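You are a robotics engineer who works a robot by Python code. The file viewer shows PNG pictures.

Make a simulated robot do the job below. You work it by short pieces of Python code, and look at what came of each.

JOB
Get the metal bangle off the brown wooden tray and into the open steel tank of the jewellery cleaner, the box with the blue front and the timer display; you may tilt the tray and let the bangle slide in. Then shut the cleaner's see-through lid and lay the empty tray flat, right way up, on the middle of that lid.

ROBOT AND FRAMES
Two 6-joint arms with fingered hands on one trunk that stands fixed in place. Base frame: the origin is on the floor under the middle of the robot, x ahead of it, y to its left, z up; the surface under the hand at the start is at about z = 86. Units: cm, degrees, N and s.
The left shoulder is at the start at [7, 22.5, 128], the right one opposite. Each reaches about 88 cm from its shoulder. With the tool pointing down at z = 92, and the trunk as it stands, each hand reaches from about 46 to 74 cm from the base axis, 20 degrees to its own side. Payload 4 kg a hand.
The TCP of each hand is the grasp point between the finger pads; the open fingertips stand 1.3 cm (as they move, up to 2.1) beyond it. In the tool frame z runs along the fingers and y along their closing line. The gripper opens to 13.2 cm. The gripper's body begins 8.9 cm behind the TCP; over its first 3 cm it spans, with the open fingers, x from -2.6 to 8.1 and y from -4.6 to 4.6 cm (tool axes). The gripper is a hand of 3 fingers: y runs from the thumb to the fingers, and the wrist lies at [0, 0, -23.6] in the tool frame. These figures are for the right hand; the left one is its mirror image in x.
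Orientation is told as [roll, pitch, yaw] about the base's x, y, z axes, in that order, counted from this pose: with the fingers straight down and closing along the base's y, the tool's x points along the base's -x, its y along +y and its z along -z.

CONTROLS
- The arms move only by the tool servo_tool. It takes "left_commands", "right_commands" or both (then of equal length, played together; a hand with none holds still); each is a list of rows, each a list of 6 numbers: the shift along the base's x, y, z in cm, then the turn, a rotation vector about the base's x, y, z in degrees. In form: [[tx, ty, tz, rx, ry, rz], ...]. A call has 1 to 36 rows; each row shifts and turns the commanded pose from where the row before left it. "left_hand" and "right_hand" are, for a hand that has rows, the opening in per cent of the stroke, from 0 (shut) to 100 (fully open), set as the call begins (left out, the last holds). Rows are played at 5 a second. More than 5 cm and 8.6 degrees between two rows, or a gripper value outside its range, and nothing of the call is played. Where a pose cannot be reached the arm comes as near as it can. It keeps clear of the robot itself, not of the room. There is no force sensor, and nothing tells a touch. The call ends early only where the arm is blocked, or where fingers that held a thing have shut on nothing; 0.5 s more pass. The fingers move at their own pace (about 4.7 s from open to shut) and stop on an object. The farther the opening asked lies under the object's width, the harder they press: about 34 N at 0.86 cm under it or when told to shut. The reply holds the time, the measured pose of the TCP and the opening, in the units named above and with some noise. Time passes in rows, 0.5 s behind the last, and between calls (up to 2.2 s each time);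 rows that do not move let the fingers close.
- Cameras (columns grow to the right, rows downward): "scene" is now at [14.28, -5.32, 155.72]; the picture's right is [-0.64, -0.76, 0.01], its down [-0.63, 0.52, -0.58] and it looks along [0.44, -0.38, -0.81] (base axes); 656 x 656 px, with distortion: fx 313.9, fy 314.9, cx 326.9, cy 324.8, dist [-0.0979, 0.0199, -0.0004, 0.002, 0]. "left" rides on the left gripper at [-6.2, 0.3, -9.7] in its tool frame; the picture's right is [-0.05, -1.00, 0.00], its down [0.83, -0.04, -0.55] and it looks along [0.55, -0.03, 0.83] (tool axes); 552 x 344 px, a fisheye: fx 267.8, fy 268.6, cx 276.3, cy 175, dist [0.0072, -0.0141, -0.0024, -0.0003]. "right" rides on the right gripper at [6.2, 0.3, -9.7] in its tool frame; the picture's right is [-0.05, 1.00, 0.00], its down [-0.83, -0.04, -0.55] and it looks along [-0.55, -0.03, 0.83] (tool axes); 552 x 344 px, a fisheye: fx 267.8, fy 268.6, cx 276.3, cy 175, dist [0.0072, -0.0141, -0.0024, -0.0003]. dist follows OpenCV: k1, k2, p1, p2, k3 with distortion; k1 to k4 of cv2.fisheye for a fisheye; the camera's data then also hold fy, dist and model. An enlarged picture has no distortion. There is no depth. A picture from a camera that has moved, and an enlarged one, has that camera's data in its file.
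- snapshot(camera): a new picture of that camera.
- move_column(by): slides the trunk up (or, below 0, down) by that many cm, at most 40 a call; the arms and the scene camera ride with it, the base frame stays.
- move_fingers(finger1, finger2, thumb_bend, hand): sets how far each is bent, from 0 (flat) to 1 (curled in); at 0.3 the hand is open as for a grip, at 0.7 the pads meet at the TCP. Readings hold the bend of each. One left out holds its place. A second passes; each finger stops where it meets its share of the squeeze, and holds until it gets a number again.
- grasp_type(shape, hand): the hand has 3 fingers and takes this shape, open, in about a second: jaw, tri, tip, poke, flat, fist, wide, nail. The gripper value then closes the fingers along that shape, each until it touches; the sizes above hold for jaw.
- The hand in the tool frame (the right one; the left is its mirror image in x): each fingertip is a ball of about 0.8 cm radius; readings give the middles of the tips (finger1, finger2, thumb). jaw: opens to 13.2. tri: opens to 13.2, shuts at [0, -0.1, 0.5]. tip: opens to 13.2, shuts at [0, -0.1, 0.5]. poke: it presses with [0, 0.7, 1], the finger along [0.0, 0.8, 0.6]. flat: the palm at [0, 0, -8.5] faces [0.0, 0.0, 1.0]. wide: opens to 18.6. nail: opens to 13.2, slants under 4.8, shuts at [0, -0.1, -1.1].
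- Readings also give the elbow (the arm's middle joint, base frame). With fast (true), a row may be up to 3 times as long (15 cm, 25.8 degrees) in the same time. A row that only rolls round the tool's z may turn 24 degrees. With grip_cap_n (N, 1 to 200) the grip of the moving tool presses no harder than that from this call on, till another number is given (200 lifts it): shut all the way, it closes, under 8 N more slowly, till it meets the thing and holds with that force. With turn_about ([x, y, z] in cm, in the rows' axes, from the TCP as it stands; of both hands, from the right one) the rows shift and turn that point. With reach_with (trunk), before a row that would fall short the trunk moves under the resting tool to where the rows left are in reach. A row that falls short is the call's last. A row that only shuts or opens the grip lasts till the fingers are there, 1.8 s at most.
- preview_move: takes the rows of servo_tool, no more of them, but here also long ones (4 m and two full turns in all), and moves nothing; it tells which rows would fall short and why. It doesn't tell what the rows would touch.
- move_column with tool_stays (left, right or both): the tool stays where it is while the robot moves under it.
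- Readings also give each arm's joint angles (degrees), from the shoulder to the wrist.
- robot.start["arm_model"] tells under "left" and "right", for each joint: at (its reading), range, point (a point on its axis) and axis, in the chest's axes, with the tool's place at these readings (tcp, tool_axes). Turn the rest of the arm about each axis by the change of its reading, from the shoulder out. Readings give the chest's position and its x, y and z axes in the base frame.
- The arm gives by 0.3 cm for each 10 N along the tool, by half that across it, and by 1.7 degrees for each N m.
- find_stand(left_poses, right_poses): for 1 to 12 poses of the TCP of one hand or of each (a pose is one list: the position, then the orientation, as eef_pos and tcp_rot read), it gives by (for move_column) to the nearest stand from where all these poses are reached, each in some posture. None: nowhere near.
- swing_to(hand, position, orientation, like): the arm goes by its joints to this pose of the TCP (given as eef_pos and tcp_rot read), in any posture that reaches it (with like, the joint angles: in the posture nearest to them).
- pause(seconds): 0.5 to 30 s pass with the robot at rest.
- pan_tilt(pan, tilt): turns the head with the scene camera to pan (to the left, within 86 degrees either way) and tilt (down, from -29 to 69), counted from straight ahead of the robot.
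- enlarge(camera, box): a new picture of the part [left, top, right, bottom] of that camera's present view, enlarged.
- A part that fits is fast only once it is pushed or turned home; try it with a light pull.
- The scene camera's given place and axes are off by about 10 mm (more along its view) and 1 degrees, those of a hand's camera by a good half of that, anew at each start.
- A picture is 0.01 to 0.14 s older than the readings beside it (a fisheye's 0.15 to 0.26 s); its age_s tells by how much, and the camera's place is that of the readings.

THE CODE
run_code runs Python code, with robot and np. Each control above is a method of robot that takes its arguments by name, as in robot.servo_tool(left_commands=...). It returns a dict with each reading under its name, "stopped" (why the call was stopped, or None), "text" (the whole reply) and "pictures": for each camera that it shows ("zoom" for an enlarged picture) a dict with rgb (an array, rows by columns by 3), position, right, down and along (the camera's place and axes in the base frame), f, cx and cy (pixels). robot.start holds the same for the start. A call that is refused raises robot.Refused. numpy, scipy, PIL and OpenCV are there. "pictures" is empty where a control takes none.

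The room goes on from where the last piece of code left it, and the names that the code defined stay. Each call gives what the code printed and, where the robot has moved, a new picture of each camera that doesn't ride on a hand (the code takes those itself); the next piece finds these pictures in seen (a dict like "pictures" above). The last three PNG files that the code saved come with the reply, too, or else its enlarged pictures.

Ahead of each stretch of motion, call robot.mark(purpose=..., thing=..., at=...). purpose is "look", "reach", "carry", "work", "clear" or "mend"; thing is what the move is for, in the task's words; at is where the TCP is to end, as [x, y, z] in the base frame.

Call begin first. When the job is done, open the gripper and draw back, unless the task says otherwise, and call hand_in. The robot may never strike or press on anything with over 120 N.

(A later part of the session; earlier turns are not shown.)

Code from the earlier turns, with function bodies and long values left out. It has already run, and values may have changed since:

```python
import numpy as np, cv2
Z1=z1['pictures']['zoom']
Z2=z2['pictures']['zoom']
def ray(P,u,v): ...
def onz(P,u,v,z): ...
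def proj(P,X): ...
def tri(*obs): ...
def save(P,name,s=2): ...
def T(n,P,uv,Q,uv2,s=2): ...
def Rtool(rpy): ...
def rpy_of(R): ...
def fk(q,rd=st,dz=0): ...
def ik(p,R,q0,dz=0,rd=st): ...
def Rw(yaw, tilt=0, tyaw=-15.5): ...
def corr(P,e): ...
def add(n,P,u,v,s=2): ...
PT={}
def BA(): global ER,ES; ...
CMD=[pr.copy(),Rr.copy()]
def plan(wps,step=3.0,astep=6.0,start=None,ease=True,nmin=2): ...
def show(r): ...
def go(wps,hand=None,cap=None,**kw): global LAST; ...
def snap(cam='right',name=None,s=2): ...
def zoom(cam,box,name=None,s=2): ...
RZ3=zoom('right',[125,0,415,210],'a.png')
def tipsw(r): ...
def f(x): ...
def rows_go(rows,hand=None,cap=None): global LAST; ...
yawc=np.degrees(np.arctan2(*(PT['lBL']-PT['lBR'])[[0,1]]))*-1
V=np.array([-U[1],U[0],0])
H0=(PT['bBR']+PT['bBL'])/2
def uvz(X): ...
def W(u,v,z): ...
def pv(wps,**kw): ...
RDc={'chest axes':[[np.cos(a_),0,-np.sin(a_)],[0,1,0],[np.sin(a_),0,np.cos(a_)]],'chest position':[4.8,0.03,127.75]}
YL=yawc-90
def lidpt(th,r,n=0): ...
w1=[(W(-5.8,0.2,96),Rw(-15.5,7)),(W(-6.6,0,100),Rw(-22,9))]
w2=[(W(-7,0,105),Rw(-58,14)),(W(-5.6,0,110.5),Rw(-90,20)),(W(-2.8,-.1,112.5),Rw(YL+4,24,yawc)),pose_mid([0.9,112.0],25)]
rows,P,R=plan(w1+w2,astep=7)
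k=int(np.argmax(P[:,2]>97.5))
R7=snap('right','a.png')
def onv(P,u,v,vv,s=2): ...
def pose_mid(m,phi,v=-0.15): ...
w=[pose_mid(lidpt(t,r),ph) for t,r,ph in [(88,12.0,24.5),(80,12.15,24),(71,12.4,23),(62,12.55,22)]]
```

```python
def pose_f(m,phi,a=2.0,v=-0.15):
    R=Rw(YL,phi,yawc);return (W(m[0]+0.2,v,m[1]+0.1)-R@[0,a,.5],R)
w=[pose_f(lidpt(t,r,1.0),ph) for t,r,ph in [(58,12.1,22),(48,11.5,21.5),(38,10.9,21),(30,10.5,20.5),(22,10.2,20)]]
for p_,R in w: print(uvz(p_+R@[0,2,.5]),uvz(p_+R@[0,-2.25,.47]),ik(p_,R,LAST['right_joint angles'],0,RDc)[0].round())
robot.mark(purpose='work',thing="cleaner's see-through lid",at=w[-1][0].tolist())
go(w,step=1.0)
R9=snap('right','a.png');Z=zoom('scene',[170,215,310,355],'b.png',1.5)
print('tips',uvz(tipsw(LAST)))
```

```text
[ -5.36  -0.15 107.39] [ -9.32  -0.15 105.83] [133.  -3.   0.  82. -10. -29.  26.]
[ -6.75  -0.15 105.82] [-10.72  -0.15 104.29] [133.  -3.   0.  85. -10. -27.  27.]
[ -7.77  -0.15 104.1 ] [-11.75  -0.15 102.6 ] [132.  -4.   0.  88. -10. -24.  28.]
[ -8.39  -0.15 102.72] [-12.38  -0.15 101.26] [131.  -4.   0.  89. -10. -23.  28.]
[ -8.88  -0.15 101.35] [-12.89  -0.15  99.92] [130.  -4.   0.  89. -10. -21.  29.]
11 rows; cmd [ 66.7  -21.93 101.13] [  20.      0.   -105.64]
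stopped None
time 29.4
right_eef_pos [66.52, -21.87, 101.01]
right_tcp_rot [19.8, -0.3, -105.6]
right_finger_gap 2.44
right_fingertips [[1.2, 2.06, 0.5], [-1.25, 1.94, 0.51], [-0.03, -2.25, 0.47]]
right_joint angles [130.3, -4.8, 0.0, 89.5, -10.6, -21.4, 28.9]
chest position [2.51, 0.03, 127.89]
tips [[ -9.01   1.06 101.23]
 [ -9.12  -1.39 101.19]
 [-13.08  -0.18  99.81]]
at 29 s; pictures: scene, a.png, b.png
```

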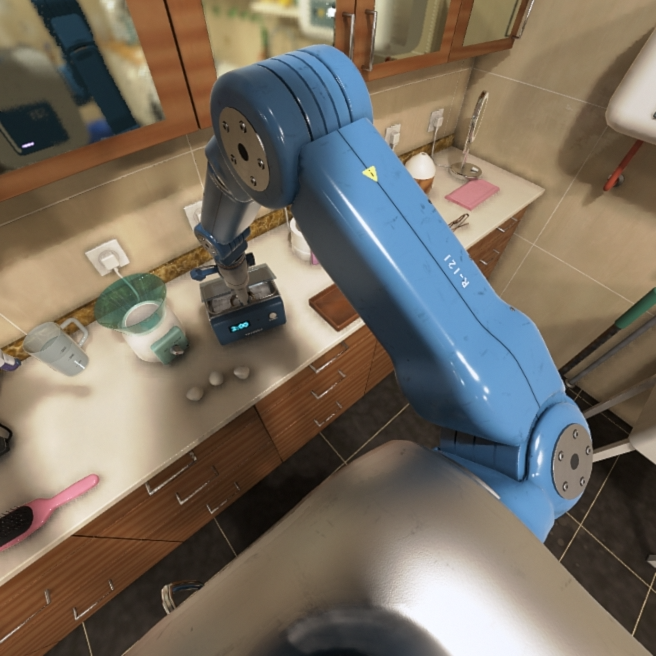

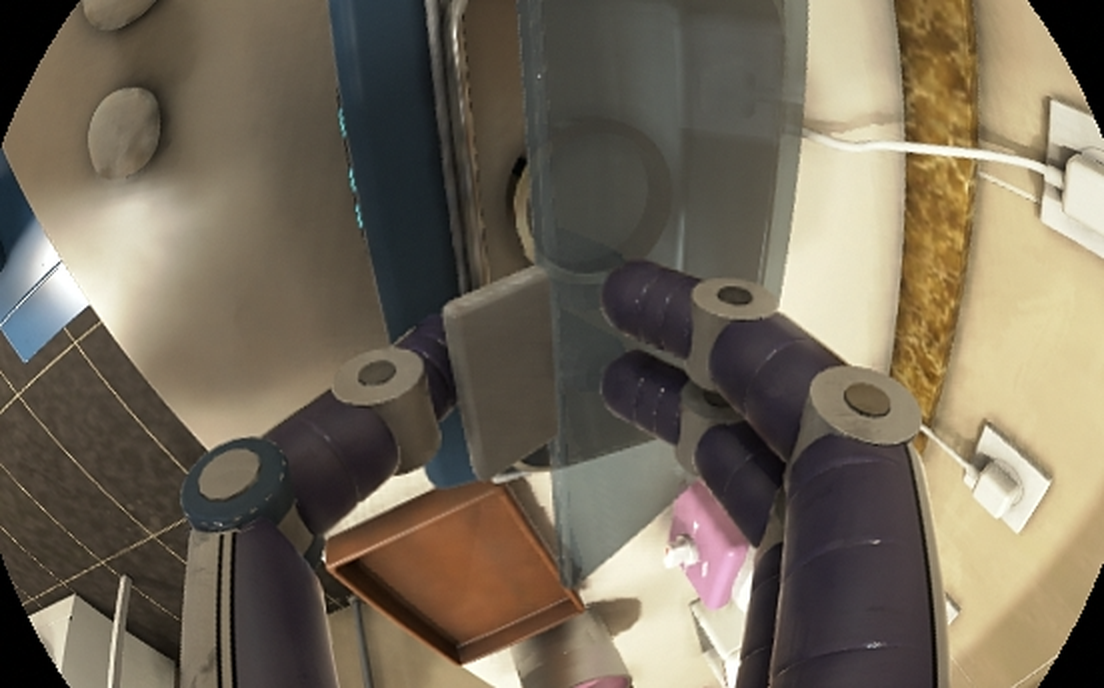

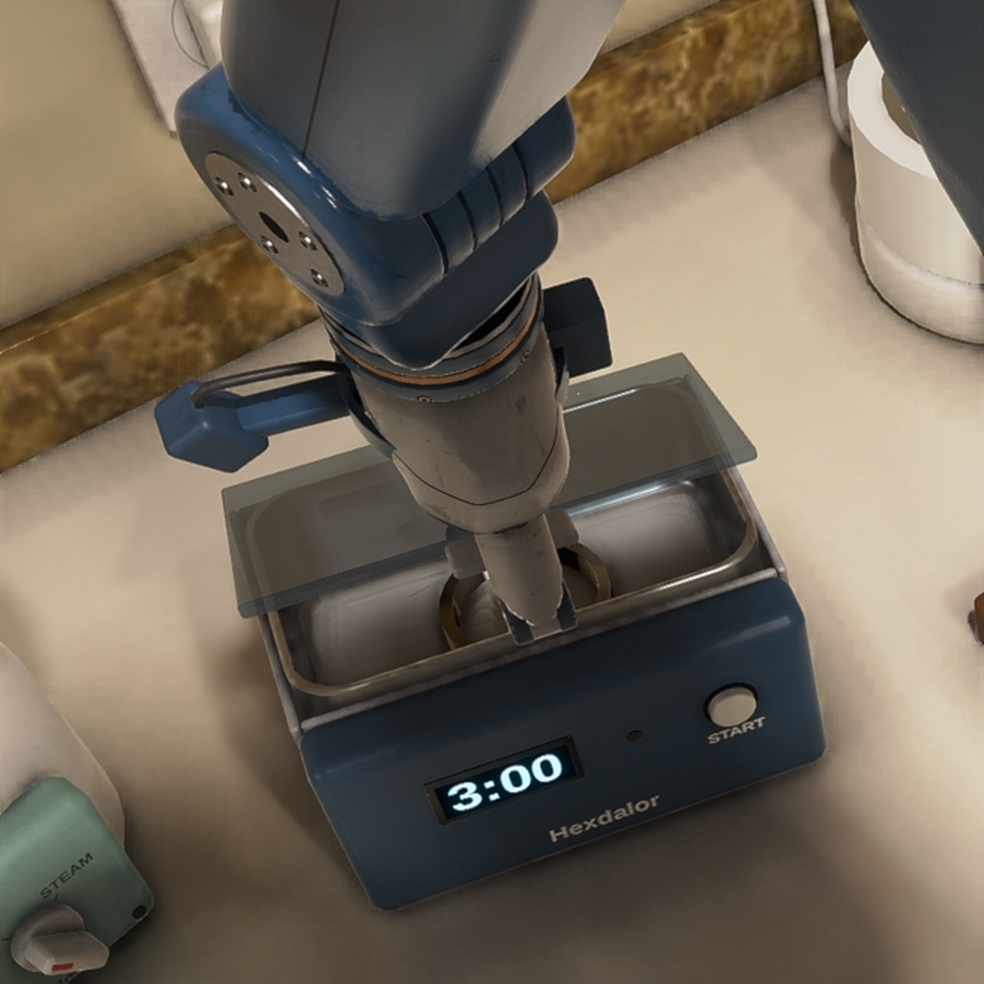

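```python
print(onv(R9,456,315,1.98),onv(R9,443,305,1.98),onv(R9,549,276,1.98))
w=[pose_f([-9.7,99.8],17.5,a=3.0),pose_f([-10.2,97.35],15,a=3.5)]
for p_,R in w: print(uvz(p_),ik(p_,R,LAST['right_joint angles'],0,RDc)[0].round())
robot.mark(purpose='work',thing="cleaner's see-through lid",at=w[-1][0].tolist())
go(w,step=0.75,hand=42)
R10=snap('right','a.png');Z10=zoom('scene',[185,245,305,365],'b.png',1.5)
print('tips',uvz(tipsw(LAST)))
```

```text
[-12.94   1.98 102.21] [-13.09   1.98 101.74] [-11.02   1.98 101.48]
[-12.51  -0.15  99.47] [129.  -5.   0.  90.  -8. -21.  27.]
[-13.51  -0.15  97.03] [126.  -5.   0.  90.  -6. -22.  25.]
9 rows; cmd [ 64.22 -21.24  97.03] [  15.      0.   -105.64]
stopped None
time 31.6
right_eef_pos [64.01, -21.25, 97.15]
right_tcp_rot [15.4, -0.2, -105.6]
right_finger_gap 5.55
right_fingertips [[1.16, 3.56, 0.49], [-1.19, 3.59, 0.45], [0.0, -3.68, 0.41]]
right_joint angles [126.7, -5.0, 0.0, 90.3, -6.9, -21.0, 26.1]
chest position [2.44, 0.07, 127.9]
tips [[-10.14   0.95  97.62]
 [-10.12  -1.4   97.67]
 [-17.14  -0.23  95.78]]
at 32 s; pictures: scene, a.png, b.png
```

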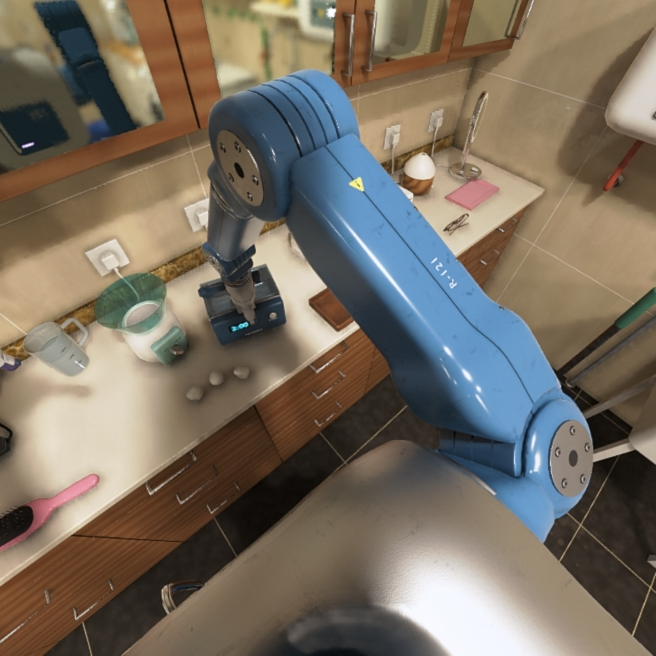

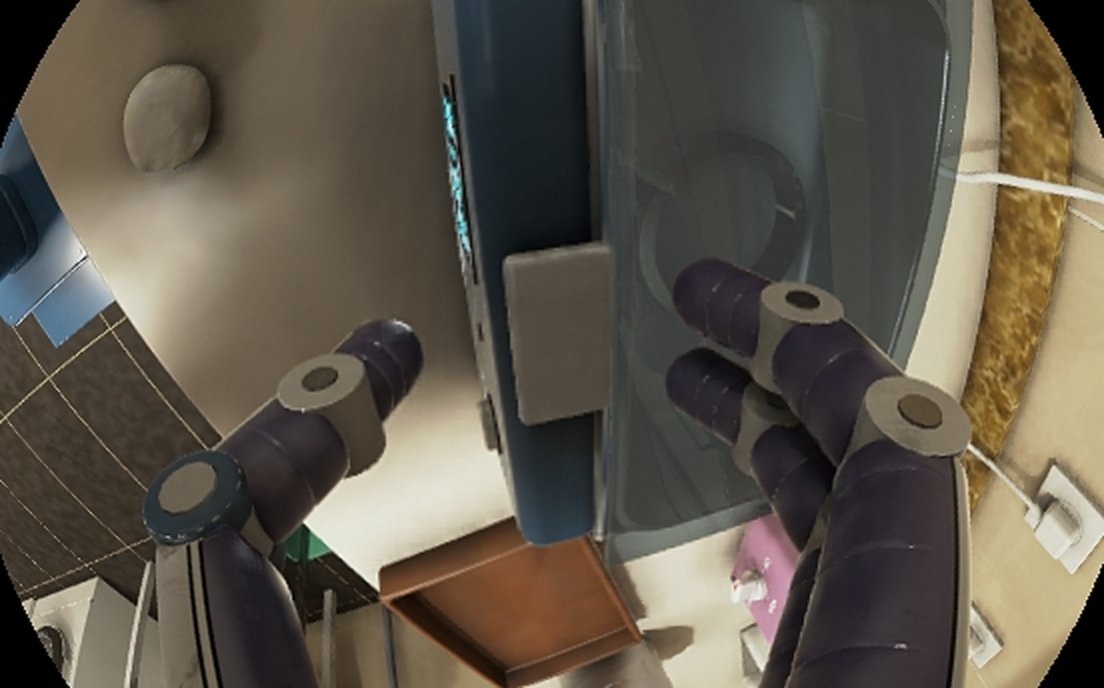

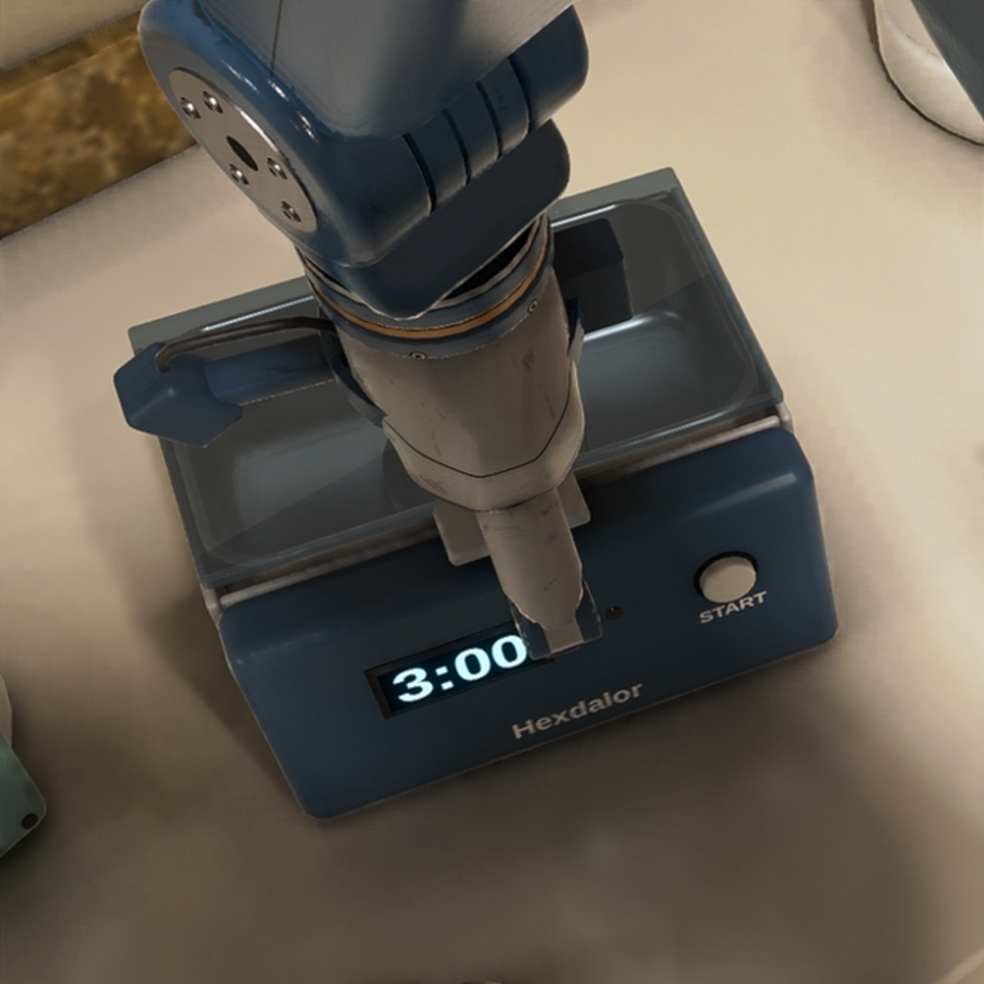

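```python
c=corr(Z10,ES)
LC=np.array([uvz(onz(c,(u+.5)/1.5-.5,(v+.5)/1.5-.5,96.85)) for u,v in [(128,327),(672,167),(783,392),(199,578)]]);print(LC,LC.mean(0))
print('knob',tri((corr(Z2,ES),340/2,327/2),(corr(RZ3,ER),606/2,1063/2)))
print('heater led',tri((corr(Z2,ES),427/2,316/2),(corr(RZ3,ER),499/2,1046/2)))
TC=np.mean([PT[n] for n in ('tFL','tFR','tNR','tNL')],0);print(TC,[PT[n] for n in ('tFL','tFR','tNR','tNL')])
print([onz(corr(R10,ER),u/2,v/2,88.3) for u,v in [(385,598),(639,638),(507,686)]])
wt=[(CMD[0]+[-.3,0,3],Rw(YL,13,yawc)),([60.5,-30,102],Rw(-100,8,-10)),([56.3,-48.5,98],Rw(-90,1.5,0))]
q=LAST['right_joint angles']
for p_,R in wt+[([56.3,-48.5,88],Rw(-90,1.5,0)),([56.3,-48.5,100],Rw(-90,1.5,0)),([65,-35,101],Rw(-98,2,-8)),(W(-5.7,0,100),Rw(YL,2.5,yawc)),(W(-5.7,0,98.5),Rw(YL,2.5,yawc))]:
    q,e=ik(np.array(p_),R,q,0,RDc);print(p_,q.round(),round(e,2))
Z=zoom('right',[250,220,400,300],'a.png',1.5)
```

```text
[[ -0.48   9.1   96.85]
 [ -0.59  -9.38  96.85]
 [-11.99  -9.4   96.85]
 [-11.84   9.14  96.85]] [-6.23 -0.14 96.85]
knob (array([ 70.59, -52.26,  90.21]), [0.05588868169167929, 0.05588868169165536])
heater led (array([ 71.62, -57.1 ,  87.24]), [0.08628422026894685, 0.08628422026893183])
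[ 56.07 -48.53  88.33] [array([ 62.17, -38.9 ,  88.32]), array([ 62.22, -58.11,  88.32]), array([ 49.96, -58.19,  88.33]), array([ 49.96, -38.94,  88.33])]
[array([ 49.84, -39.17,  88.3 ]), array([ 62.27, -57.95,  88.3 ]), array([ 50.3, -57.6,  88.3])]
[ 63.92 -21.24 100.03] [130.  -4.   0.  89.  -3. -27.  22.] 0.0
[60.5, -30, 102] [135.  12.   0.  93. -15. -33.  13.] 0.0
[56.3, -48.5, 98] [129.  39.   0.  78. -31. -47. -10.] 0.0
[56.3, -48.5, 88] [113.  35.   0.  71. -19. -37. -18.] 0.0
[56.3, -48.5, 100] [132.  39.   0.  79. -32. -49.  -9.] 0.0
[65, -35, 101] [123.  15.   0.  68. -10. -51.   1.] 0.0
[ 71.78 -23.2  100.  ] [109.   0.   0.  44.  -1. -62.  16.] 0.0
[ 71.78 -23.2   98.5 ] [107.   0.   0.  43.  -1. -60.  16.] 0.0
at 32 s; pictures: a.png
```

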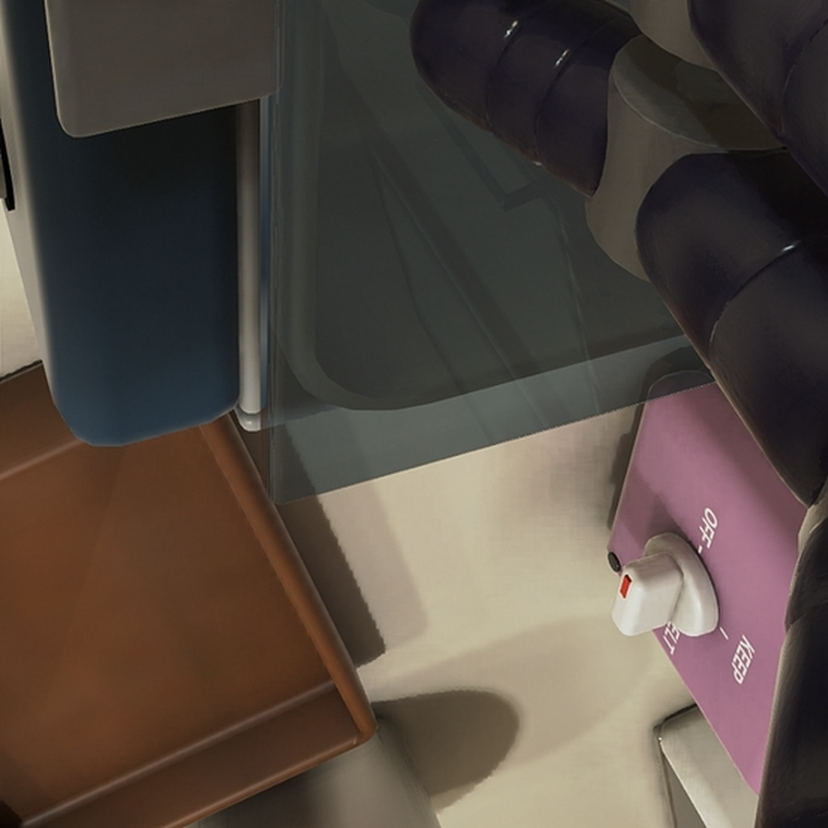

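```python
print(onv(Z,275,503,-9.4,1.5),onv(Z,715,384,-9.4,1.5),onv(Z,250,428,-9.34,1.5))
X,e=tri((corr(Z,ER),275/1.5,503/1.5),(corr(Z10,ES),783/1.5,392/1.5));print(uvz(X),e)
print(Z10['position'],Z1['position'],Z10['along']*100,Z1['along']*100)
print(uvz(onz(corr(Z10,ES),790/1.5,414/1.5,95.44)))
```

```text
[-11.87  -9.4   96.8 ] [-5.21 -9.4  96.85] [-11.82  -9.34  95.63]
[-11.88  -9.44  96.75] [0.031717448807887565, 0.03171744880786832]
[ 14.22  -5.27 155.74] [ 14.28  -5.32 155.72] [ 43.88 -38.27 -81.3 ] [ 43.85 -38.23 -81.34]
[-11.73  -9.56  95.44]
at 32 s; pictures: none, as the robot has not moved
```

```python
robot.mark(purpose='reach',thing='brown wooden tray',at=[56.1,-48.5,97])
wt=[(CMD[0]+[-.3,0,3],Rw(YL,13,yawc)),([60.5,-30,102],Rw(-100,8,-10)),([56.3,-48.5,97],Rw(-90,1.5,0))]
rows,P,R=plan(wt,step=2.8)
print(robot.preview_move(right_commands=rows.tolist())['text'])
rows_go(rows,hand=100)
LAST=robot.grasp_type(shape='wide',hand='right');show(LAST)
R11=snap('right','a.png');Z11=zoom('scene',[290,225,410,345],'b.png',1.5)
print(tipsw(LAST))
```

```text
every row is in reach
right fingertips at the last pose, as now bent (base frame): [[59.7, -47.2, 96.5], [59.7, -49.6, 96.5], [52.5, -48.5, 96.4]]
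cmd [ 56.3 -48.5  97. ] [  1.5   0.  -90. ]
stopped None
time 34.7
right_eef_pos [55.97, -48.63, 97.04]
right_tcp_rot [1.2, 0.2, -89.7]
right_finger_gap 13.2
right_fingertips [[1.22, 7.44, 0.56], [-1.22, 7.42, 0.42], [-0.03, -7.64, 0.4]]
right_joint angles [128.1, 38.7, 0.0, 78.2, -30.6, -45.5, -10.8]
chest position [2.5, 0.02, 127.89]
stopped None
time 35.6
right_eef_pos [55.98, -48.58, 97.05]
right_tcp_rot [1.2, 0.1, -89.8]
right_finger_gap 18.54
right_fingertips [[1.14, 10.24, -1.23], [-1.16, 10.18, -1.22], [0.04, -10.1, -1.54]]
right_joint angles [128.1, 38.7, 0.0, 78.3, -30.8, -45.4, -10.5]
chest position [2.5, 0.03, 127.89]
[[ 66.19 -47.41  98.5 ]
 [ 66.14 -49.71  98.48]
 [ 45.85 -48.58  98.38]]
at 36 s; pictures: scene, a.png, b.png
```

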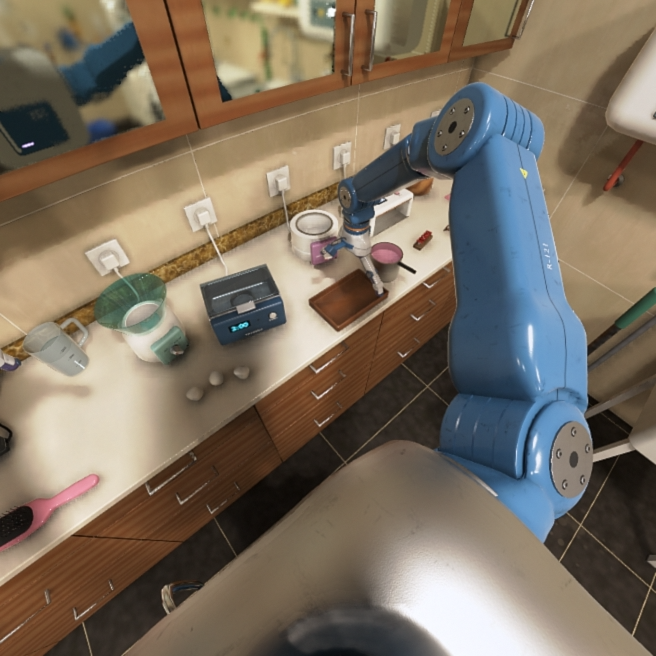

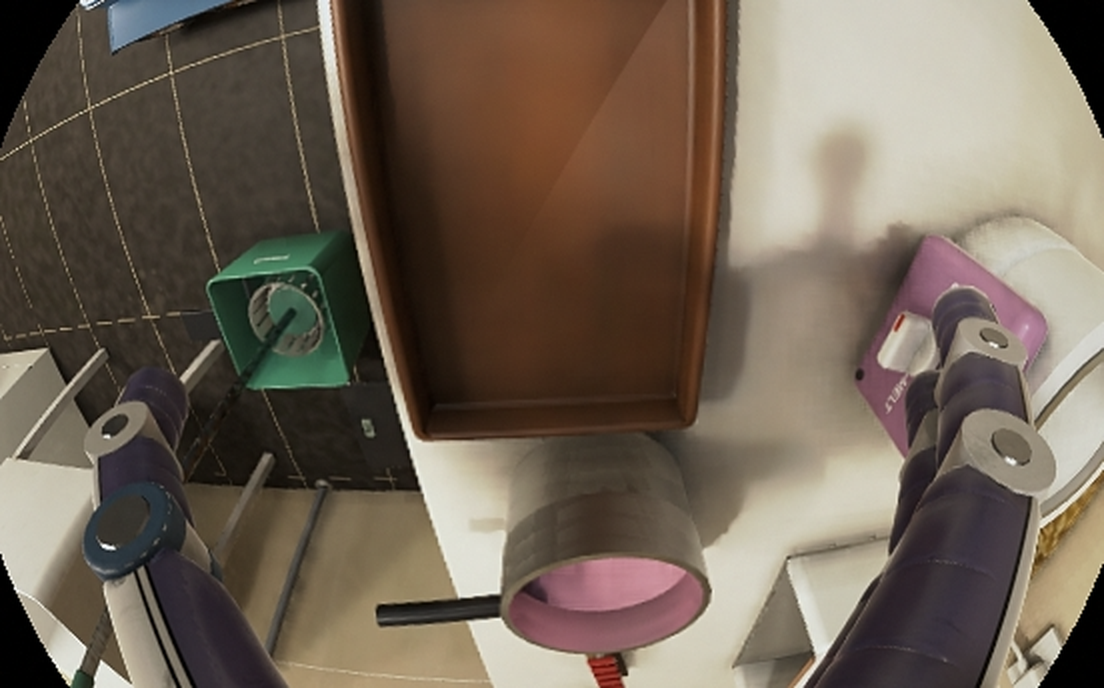

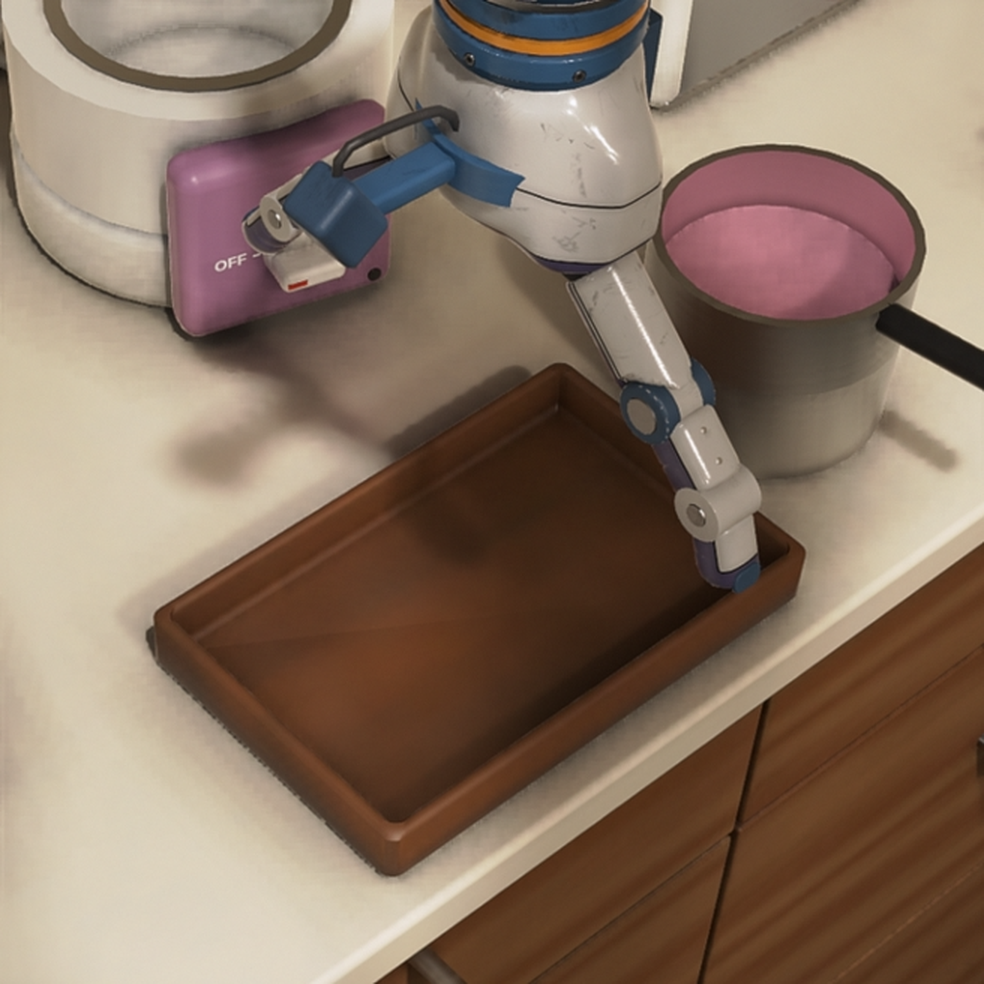

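```python
c=corr(R11,ER);print([onz(c,u/2,v/2,88.2) for u,v in [(415,437),(696,424),(354,200),(719,200)]])
robot.mark(purpose='reach',thing='brown wooden tray',at=[56.1,-48.5,87.85])
go([([56.35,-48.48,87.85],Rw(-90.2,1.5,0))],hand=80,step=1.8)
R12=snap('right','a.png');Z12=zoom('scene',[290,225,410,345],'b.png',1.5)
print(tipsw(LAST))
```

```text
[array([ 49.56, -58.56,  88.2 ]), array([ 62.69, -58.59,  88.2 ]), array([ 49.34, -47.17,  88.2 ]), array([ 62.61, -47.98,  88.2 ])]
8 rows; cmd [ 56.35 -48.48  87.85] [  1.5    0.01 -90.2 ]
stopped None
time 37.6
right_eef_pos [55.85, -48.46, 87.81]
right_tcp_rot [1.1, 0.2, -89.8]
right_finger_gap 14.89
right_fingertips [[1.19, 8.24, -0.02], [-1.18, 8.23, 0.01], [0.06, -8.3, -0.13]]
right_joint angles [112.7, 35.2, 0.0, 71.7, -19.3, -37.0, -18.0]
chest position [2.52, 0.02, 127.89]
[[ 64.08 -47.24  87.99]
 [ 64.08 -49.61  87.95]
 [ 47.55 -48.43  87.78]]
at 38 s; pictures: scene, a.png, b.png
```

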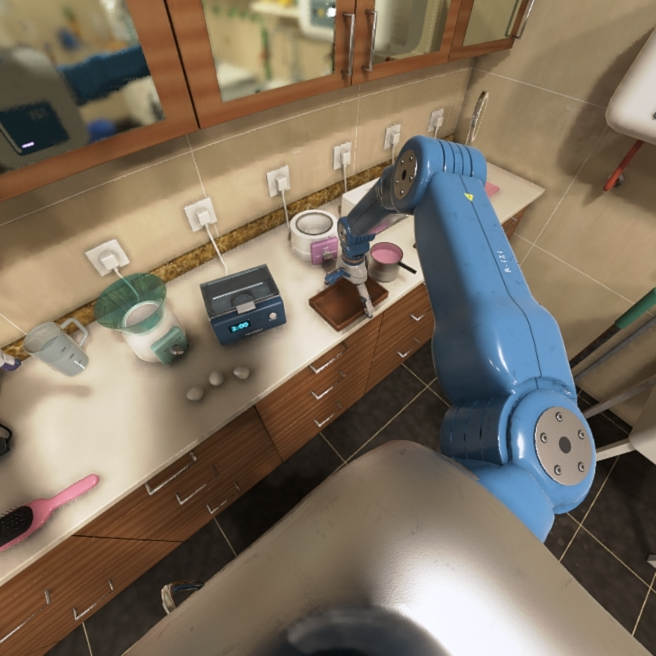

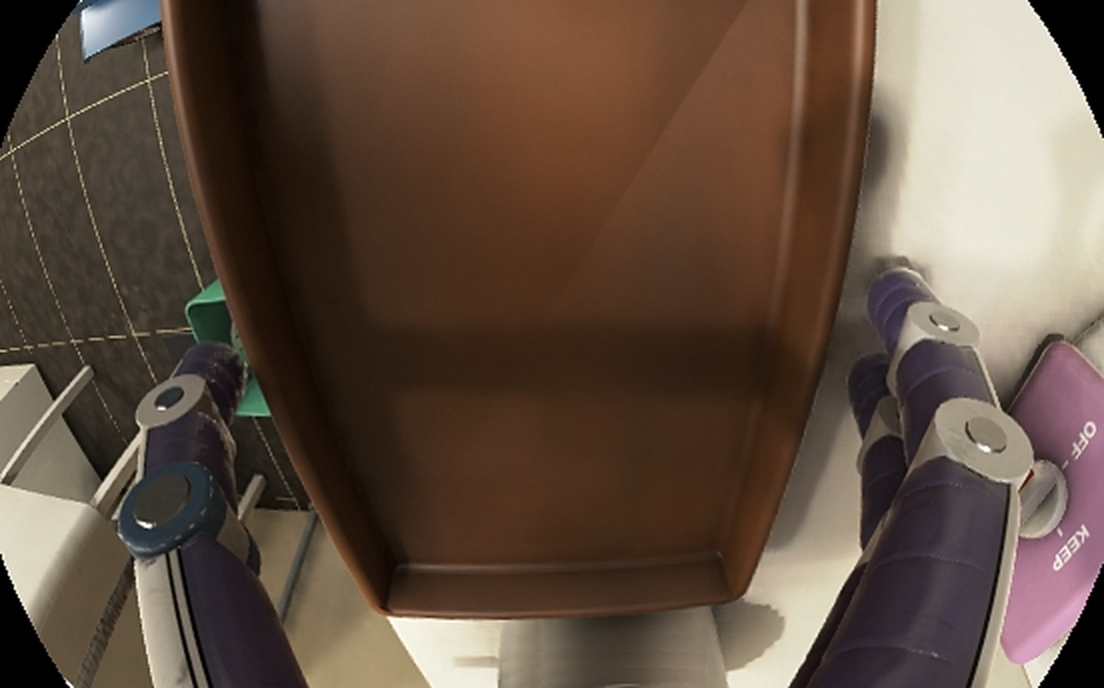

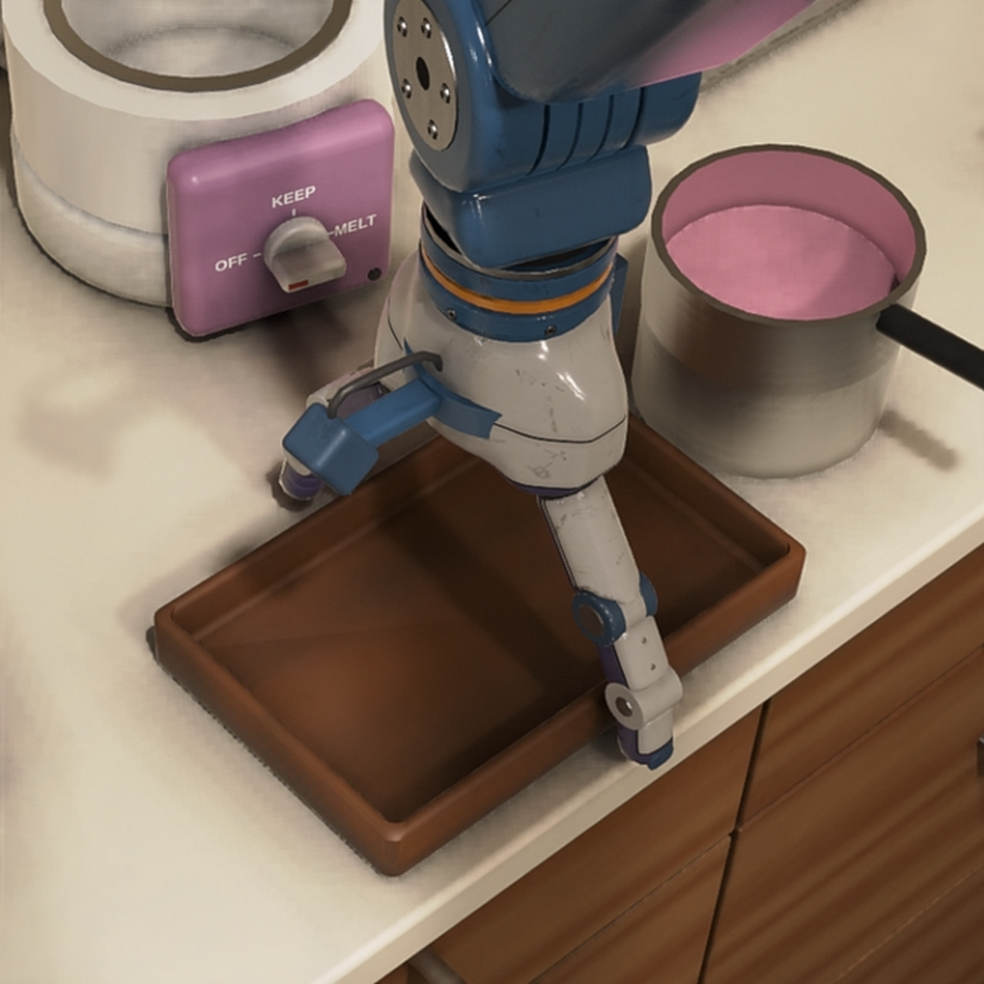

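```python
robot.mark(purpose='reach',thing='brown wooden tray',at=[56.1,-48.5,87.85])
rows_go([[0]*6],hand=0,cap=18)
R13=snap('right','a.png');Z13=zoom('scene',[290,225,410,345],'b.png',1.5);RD13=LAST
print(tipsw(LAST))
```

```text
cmd [ 56.35 -48.48  87.85] [  1.5    0.01 -90.2 ]
stopped None
time 39.3
right_eef_pos [55.88, -48.47, 87.83]
right_tcp_rot [1.2, 0.1, -89.8]
right_finger_gap 12.82
right_fingertips [[1.29, 7.0, 0.61], [-1.24, 6.95, 0.53], [-0.02, -7.44, 0.35]]
right_joint angles [112.6, 35.1, 0.0, 71.5, -19.2, -37.0, -18.0]
chest position [2.49, 0.03, 127.89]
[[ 62.89 -47.15  87.37]
 [ 62.84 -49.69  87.44]
 [ 48.45 -48.52  87.32]]
at 39 s; pictures: scene, a.png, b.png
```

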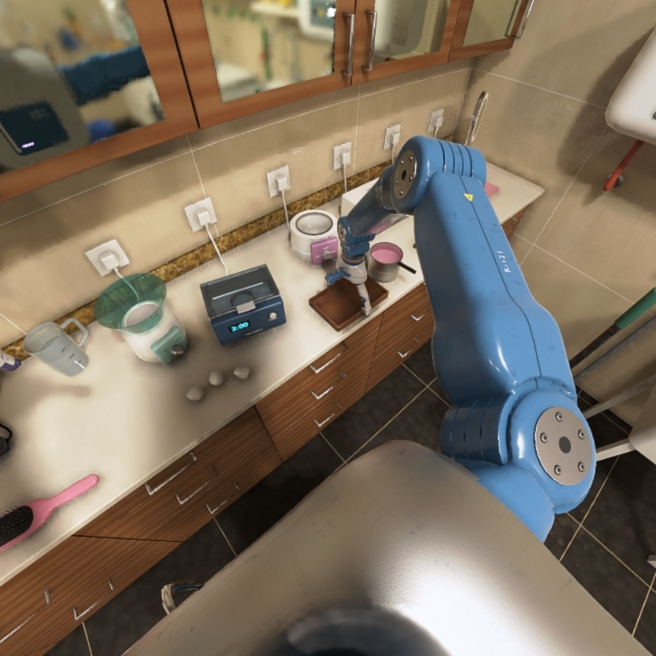

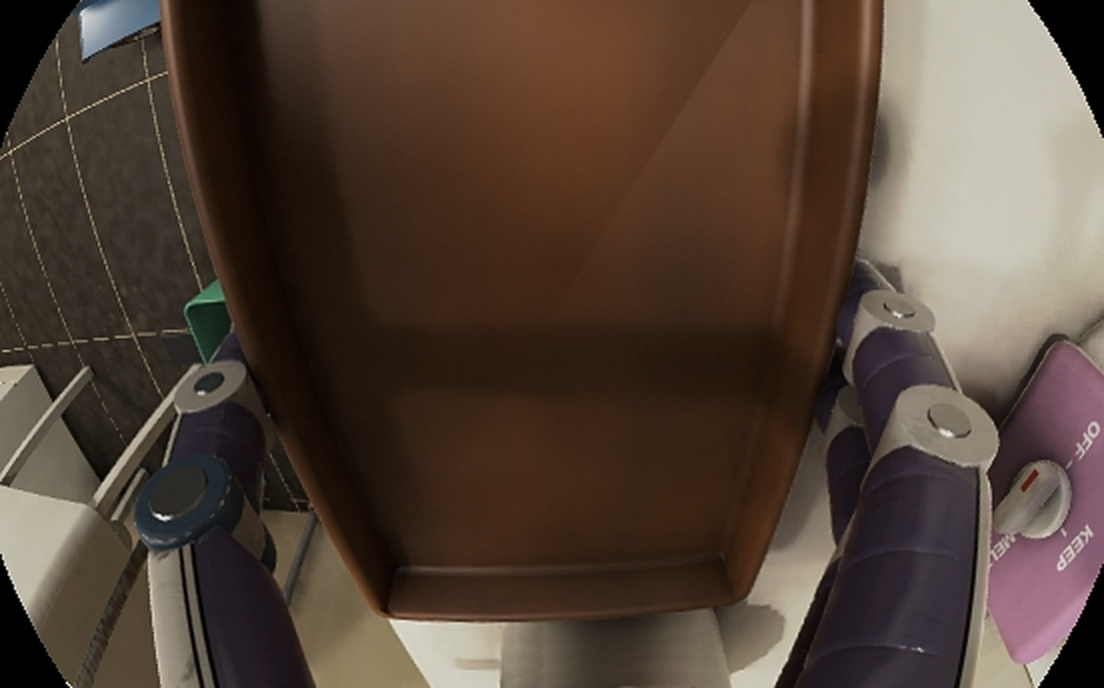

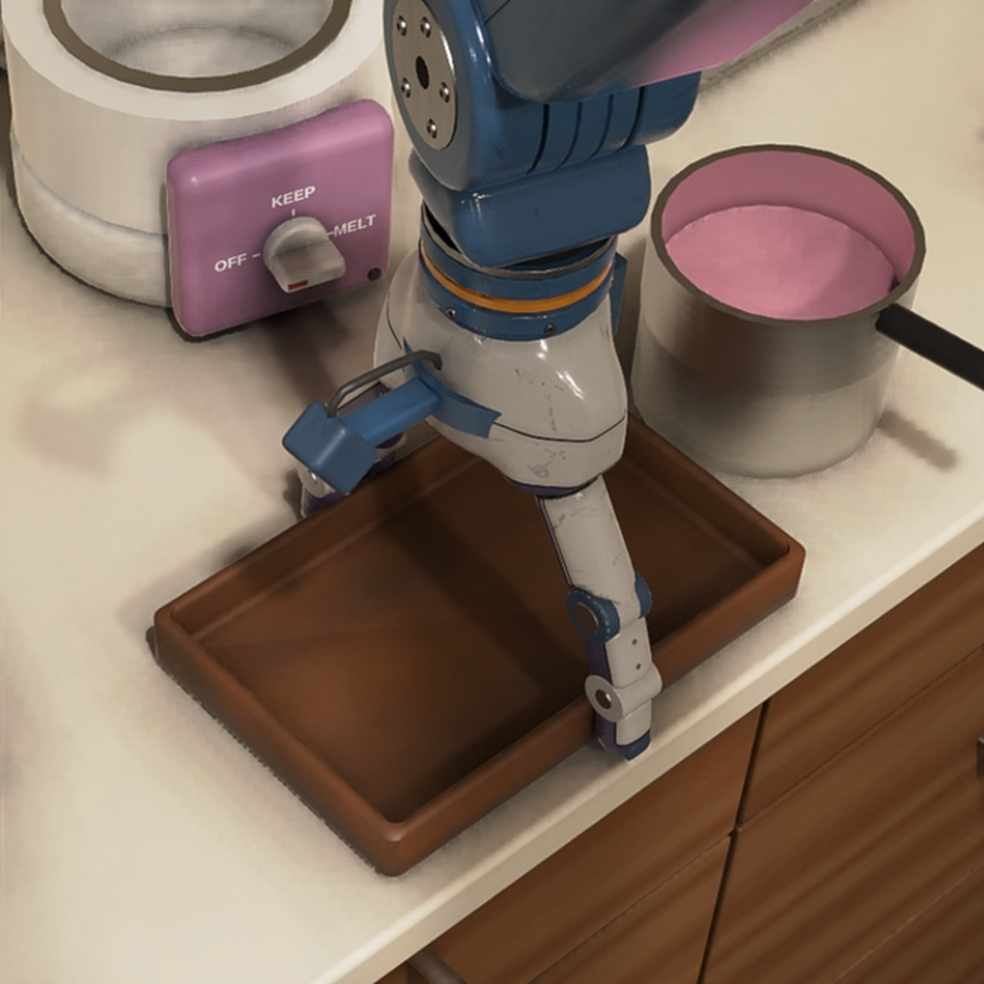

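```python
Rp=Rw(YL-0.3,1.8,yawc);tgt=W(-5.75,-0.15,100.8)
wt=[(CMD[0]+[0,.4,5],CMD[1]),([57.3,-45.5,99.5],Rw(-91.5,1.5,-2)),([62.5,-36.5,102],Rw(-97,1.6,-7)),(tgt,Rp)]
rows,P,R=plan(wt,step=2.2)
t=robot.preview_move(right_commands=rows.tolist()+[[0,0,-2.5,0,0,0]])['text'];print(t);assert 'every row is in reach' in t
def edge(Pic):
    im=Pic['rgb'].astype(float);m=(im[...,0]>1.35*im[...,1])&(im[...,1]>1.15*im[...,2])
    return [int(np.nonzero(m[200:344,c-3:c+4].mean(1)>.5)[0].max())+200 for c in (215,235,345)]
k=int(np.argmax(P[:,2]>92))
robot.mark(purpose='carry',thing='brown wooden tray',at=tgt.tolist())
rows_go(rows[:k]);R14=snap('right','c.png',1)
e0,e1=edge(R13),edge(R14);print(e0,e1)
if LAST['stopped'] is None and np.median(np.abs(np.subtract(e0,e1)))<8 and LAST['right_finger_gap']>12.3:
    rows_go(rows[k:])
R15=snap('right','a.png');Z15=zoom('scene',[175,225,305,355],'b.png',1.5);RD15=LAST
```

```text
every row is in reach
right fingertips at the last pose, as now bent (base frame): [[78.6, -24.0, 97.8], [77.9, -26.4, 97.8], [64.4, -21.3, 97.6]]
cmd [ 56.35 -48.15  92.27] [  1.5    0.01 -90.2 ]
stopped None
time 40.4
right_eef_pos [56.08, -48.2, 92.15]
right_tcp_rot [1.3, 0.1, -89.7]
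right_finger_gap 12.82
right_fingertips [[1.29, 7.0, 0.61], [-1.24, 6.95, 0.53], [-0.02, -7.44, 0.35]]
right_joint angles [120.4, 36.7, 0.0, 75.8, -25.6, -40.3, -13.4]
chest position [2.49, 0.03, 127.89]
[309, 310, 304] [309, 309, 303]
cmd [ 71.69 -23.33 100.8 ] [   1.8     0.01 -105.94]
stopped None
time 45.2
right_eef_pos [71.47, -23.31, 100.74]
right_tcp_rot [0.9, -0.2, -105.6]
right_finger_gap 12.82
right_fingertips [[1.29, 7.0, 0.61], [-1.24, 6.95, 0.53], [-0.02, -7.44, 0.35]]
right_joint angles [109.2, 0.6, 0.0, 43.0, -0.7, -64.3, 15.3]
chest position [2.53, 0.02, 127.89]
at 45 s; pictures: scene, c.png, a.png, b.png
```

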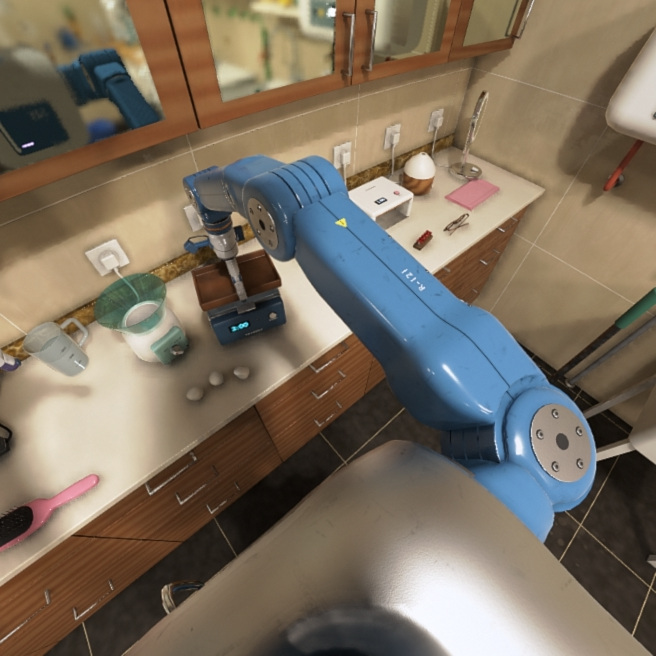

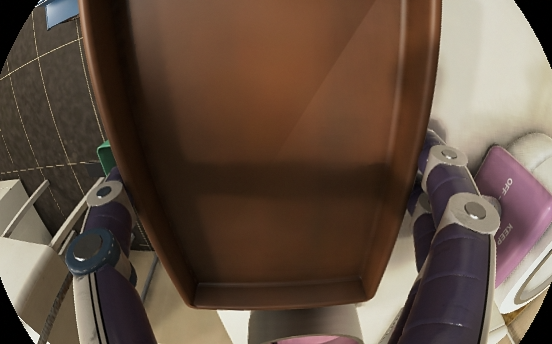

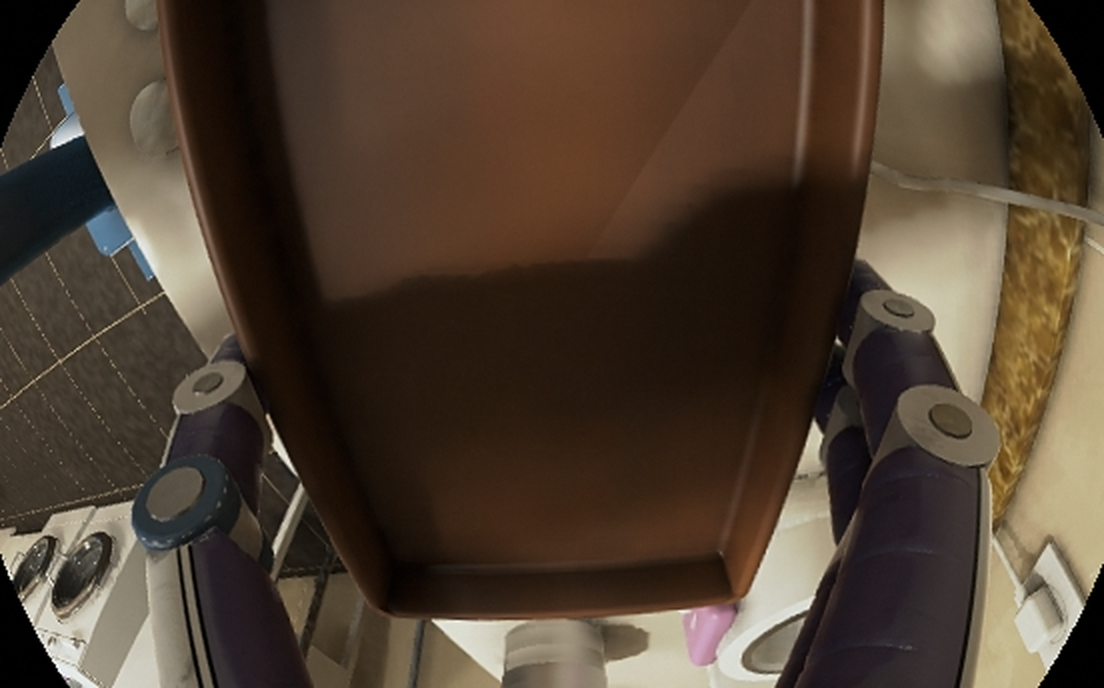

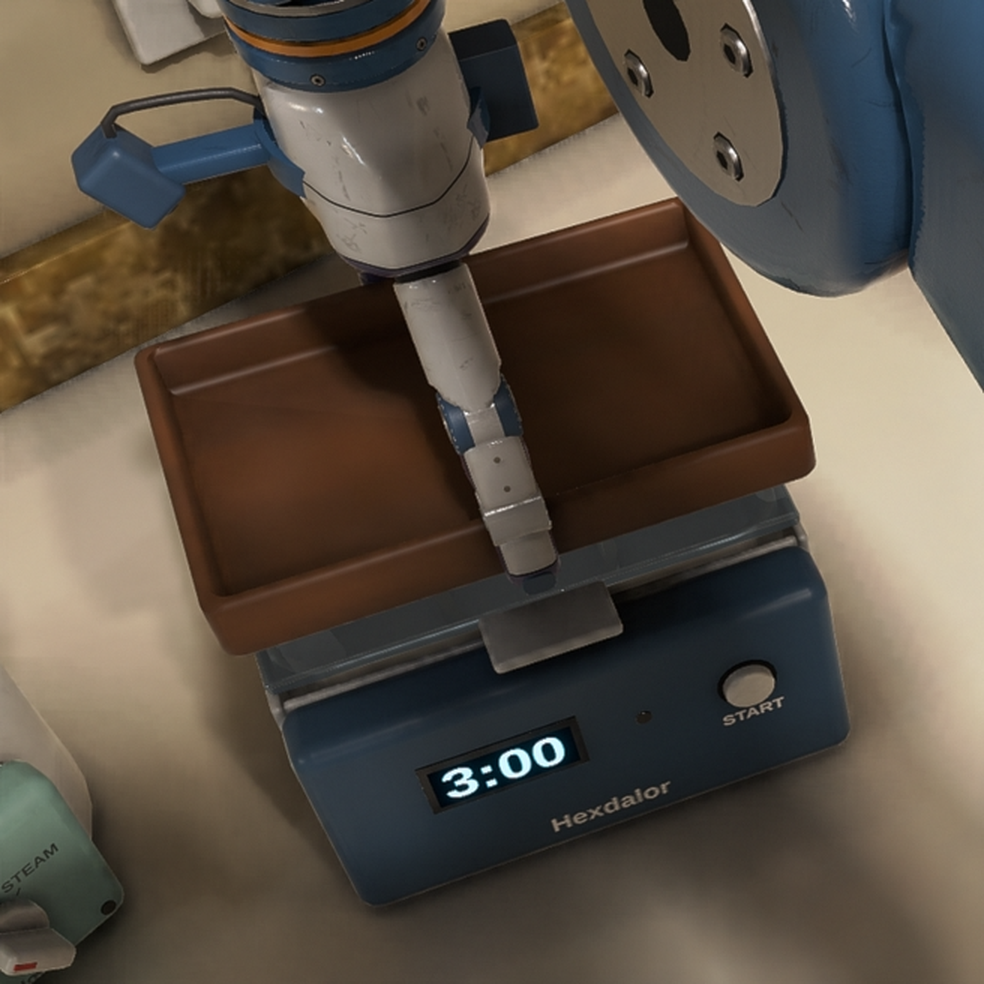

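```python
zt=88.33+(100.74-87.83)
c=corr(Z15,ES)
TCn=np.array([uvz(onz(c,(u+.5)/1.5-.5,(v+.5)/1.5-.5,zt)) for u,v in [(145,353),(686,201),(800,416),(212,602)]]);print(TCn,TCn.mean(0))
print(uvz(tipsw(LAST)),uvz(LAST['right_eef_pos']))
```

```text
[[  0.25   9.34 101.24]
 [  0.1   -9.87 101.24]
 [-11.8  -10.03 101.24]
 [-11.85   9.41 101.24]] [ -5.83  -0.29 101.24]
[[  1.04   1.1  100.24]
 [  0.99  -1.43 100.32]
 [-13.4   -0.22 100.27]] [ -5.97  -0.19 100.74]
at 45 s; pictures: none, as the robot has not moved
```

```python
tgt=W(-5.8,-0.08,98.38)
robot.mark(purpose='carry',thing='brown wooden tray',at=tgt.tolist())
go([(tgt,Rw(YL-0.3,2.0,yawc))],step=0.8)
R16=snap('right','a.png');Z16=zoom('scene',[175,225,305,355],'b.png',1.5)
```

```text
6 rows; cmd [ 71.66 -23.25  98.38] [   2.      0.01 -105.94]
stopped None
time 46.8
right_eef_pos [71.29, -23.29, 98.57]
right_tcp_rot [1.2, -0.2, -105.5]
right_finger_gap 12.72
right_fingertips [[1.29, 7.0, 0.61], [-1.13, 7.01, 0.47], [-0.02, -7.44, 0.35]]
right_joint angles [107.5, 0.5, 0.0, 43.9, -0.8, -61.4, 15.5]
chest position [2.44, 0.06, 127.9]
at 47 s; pictures: scene, a.png, b.png
```

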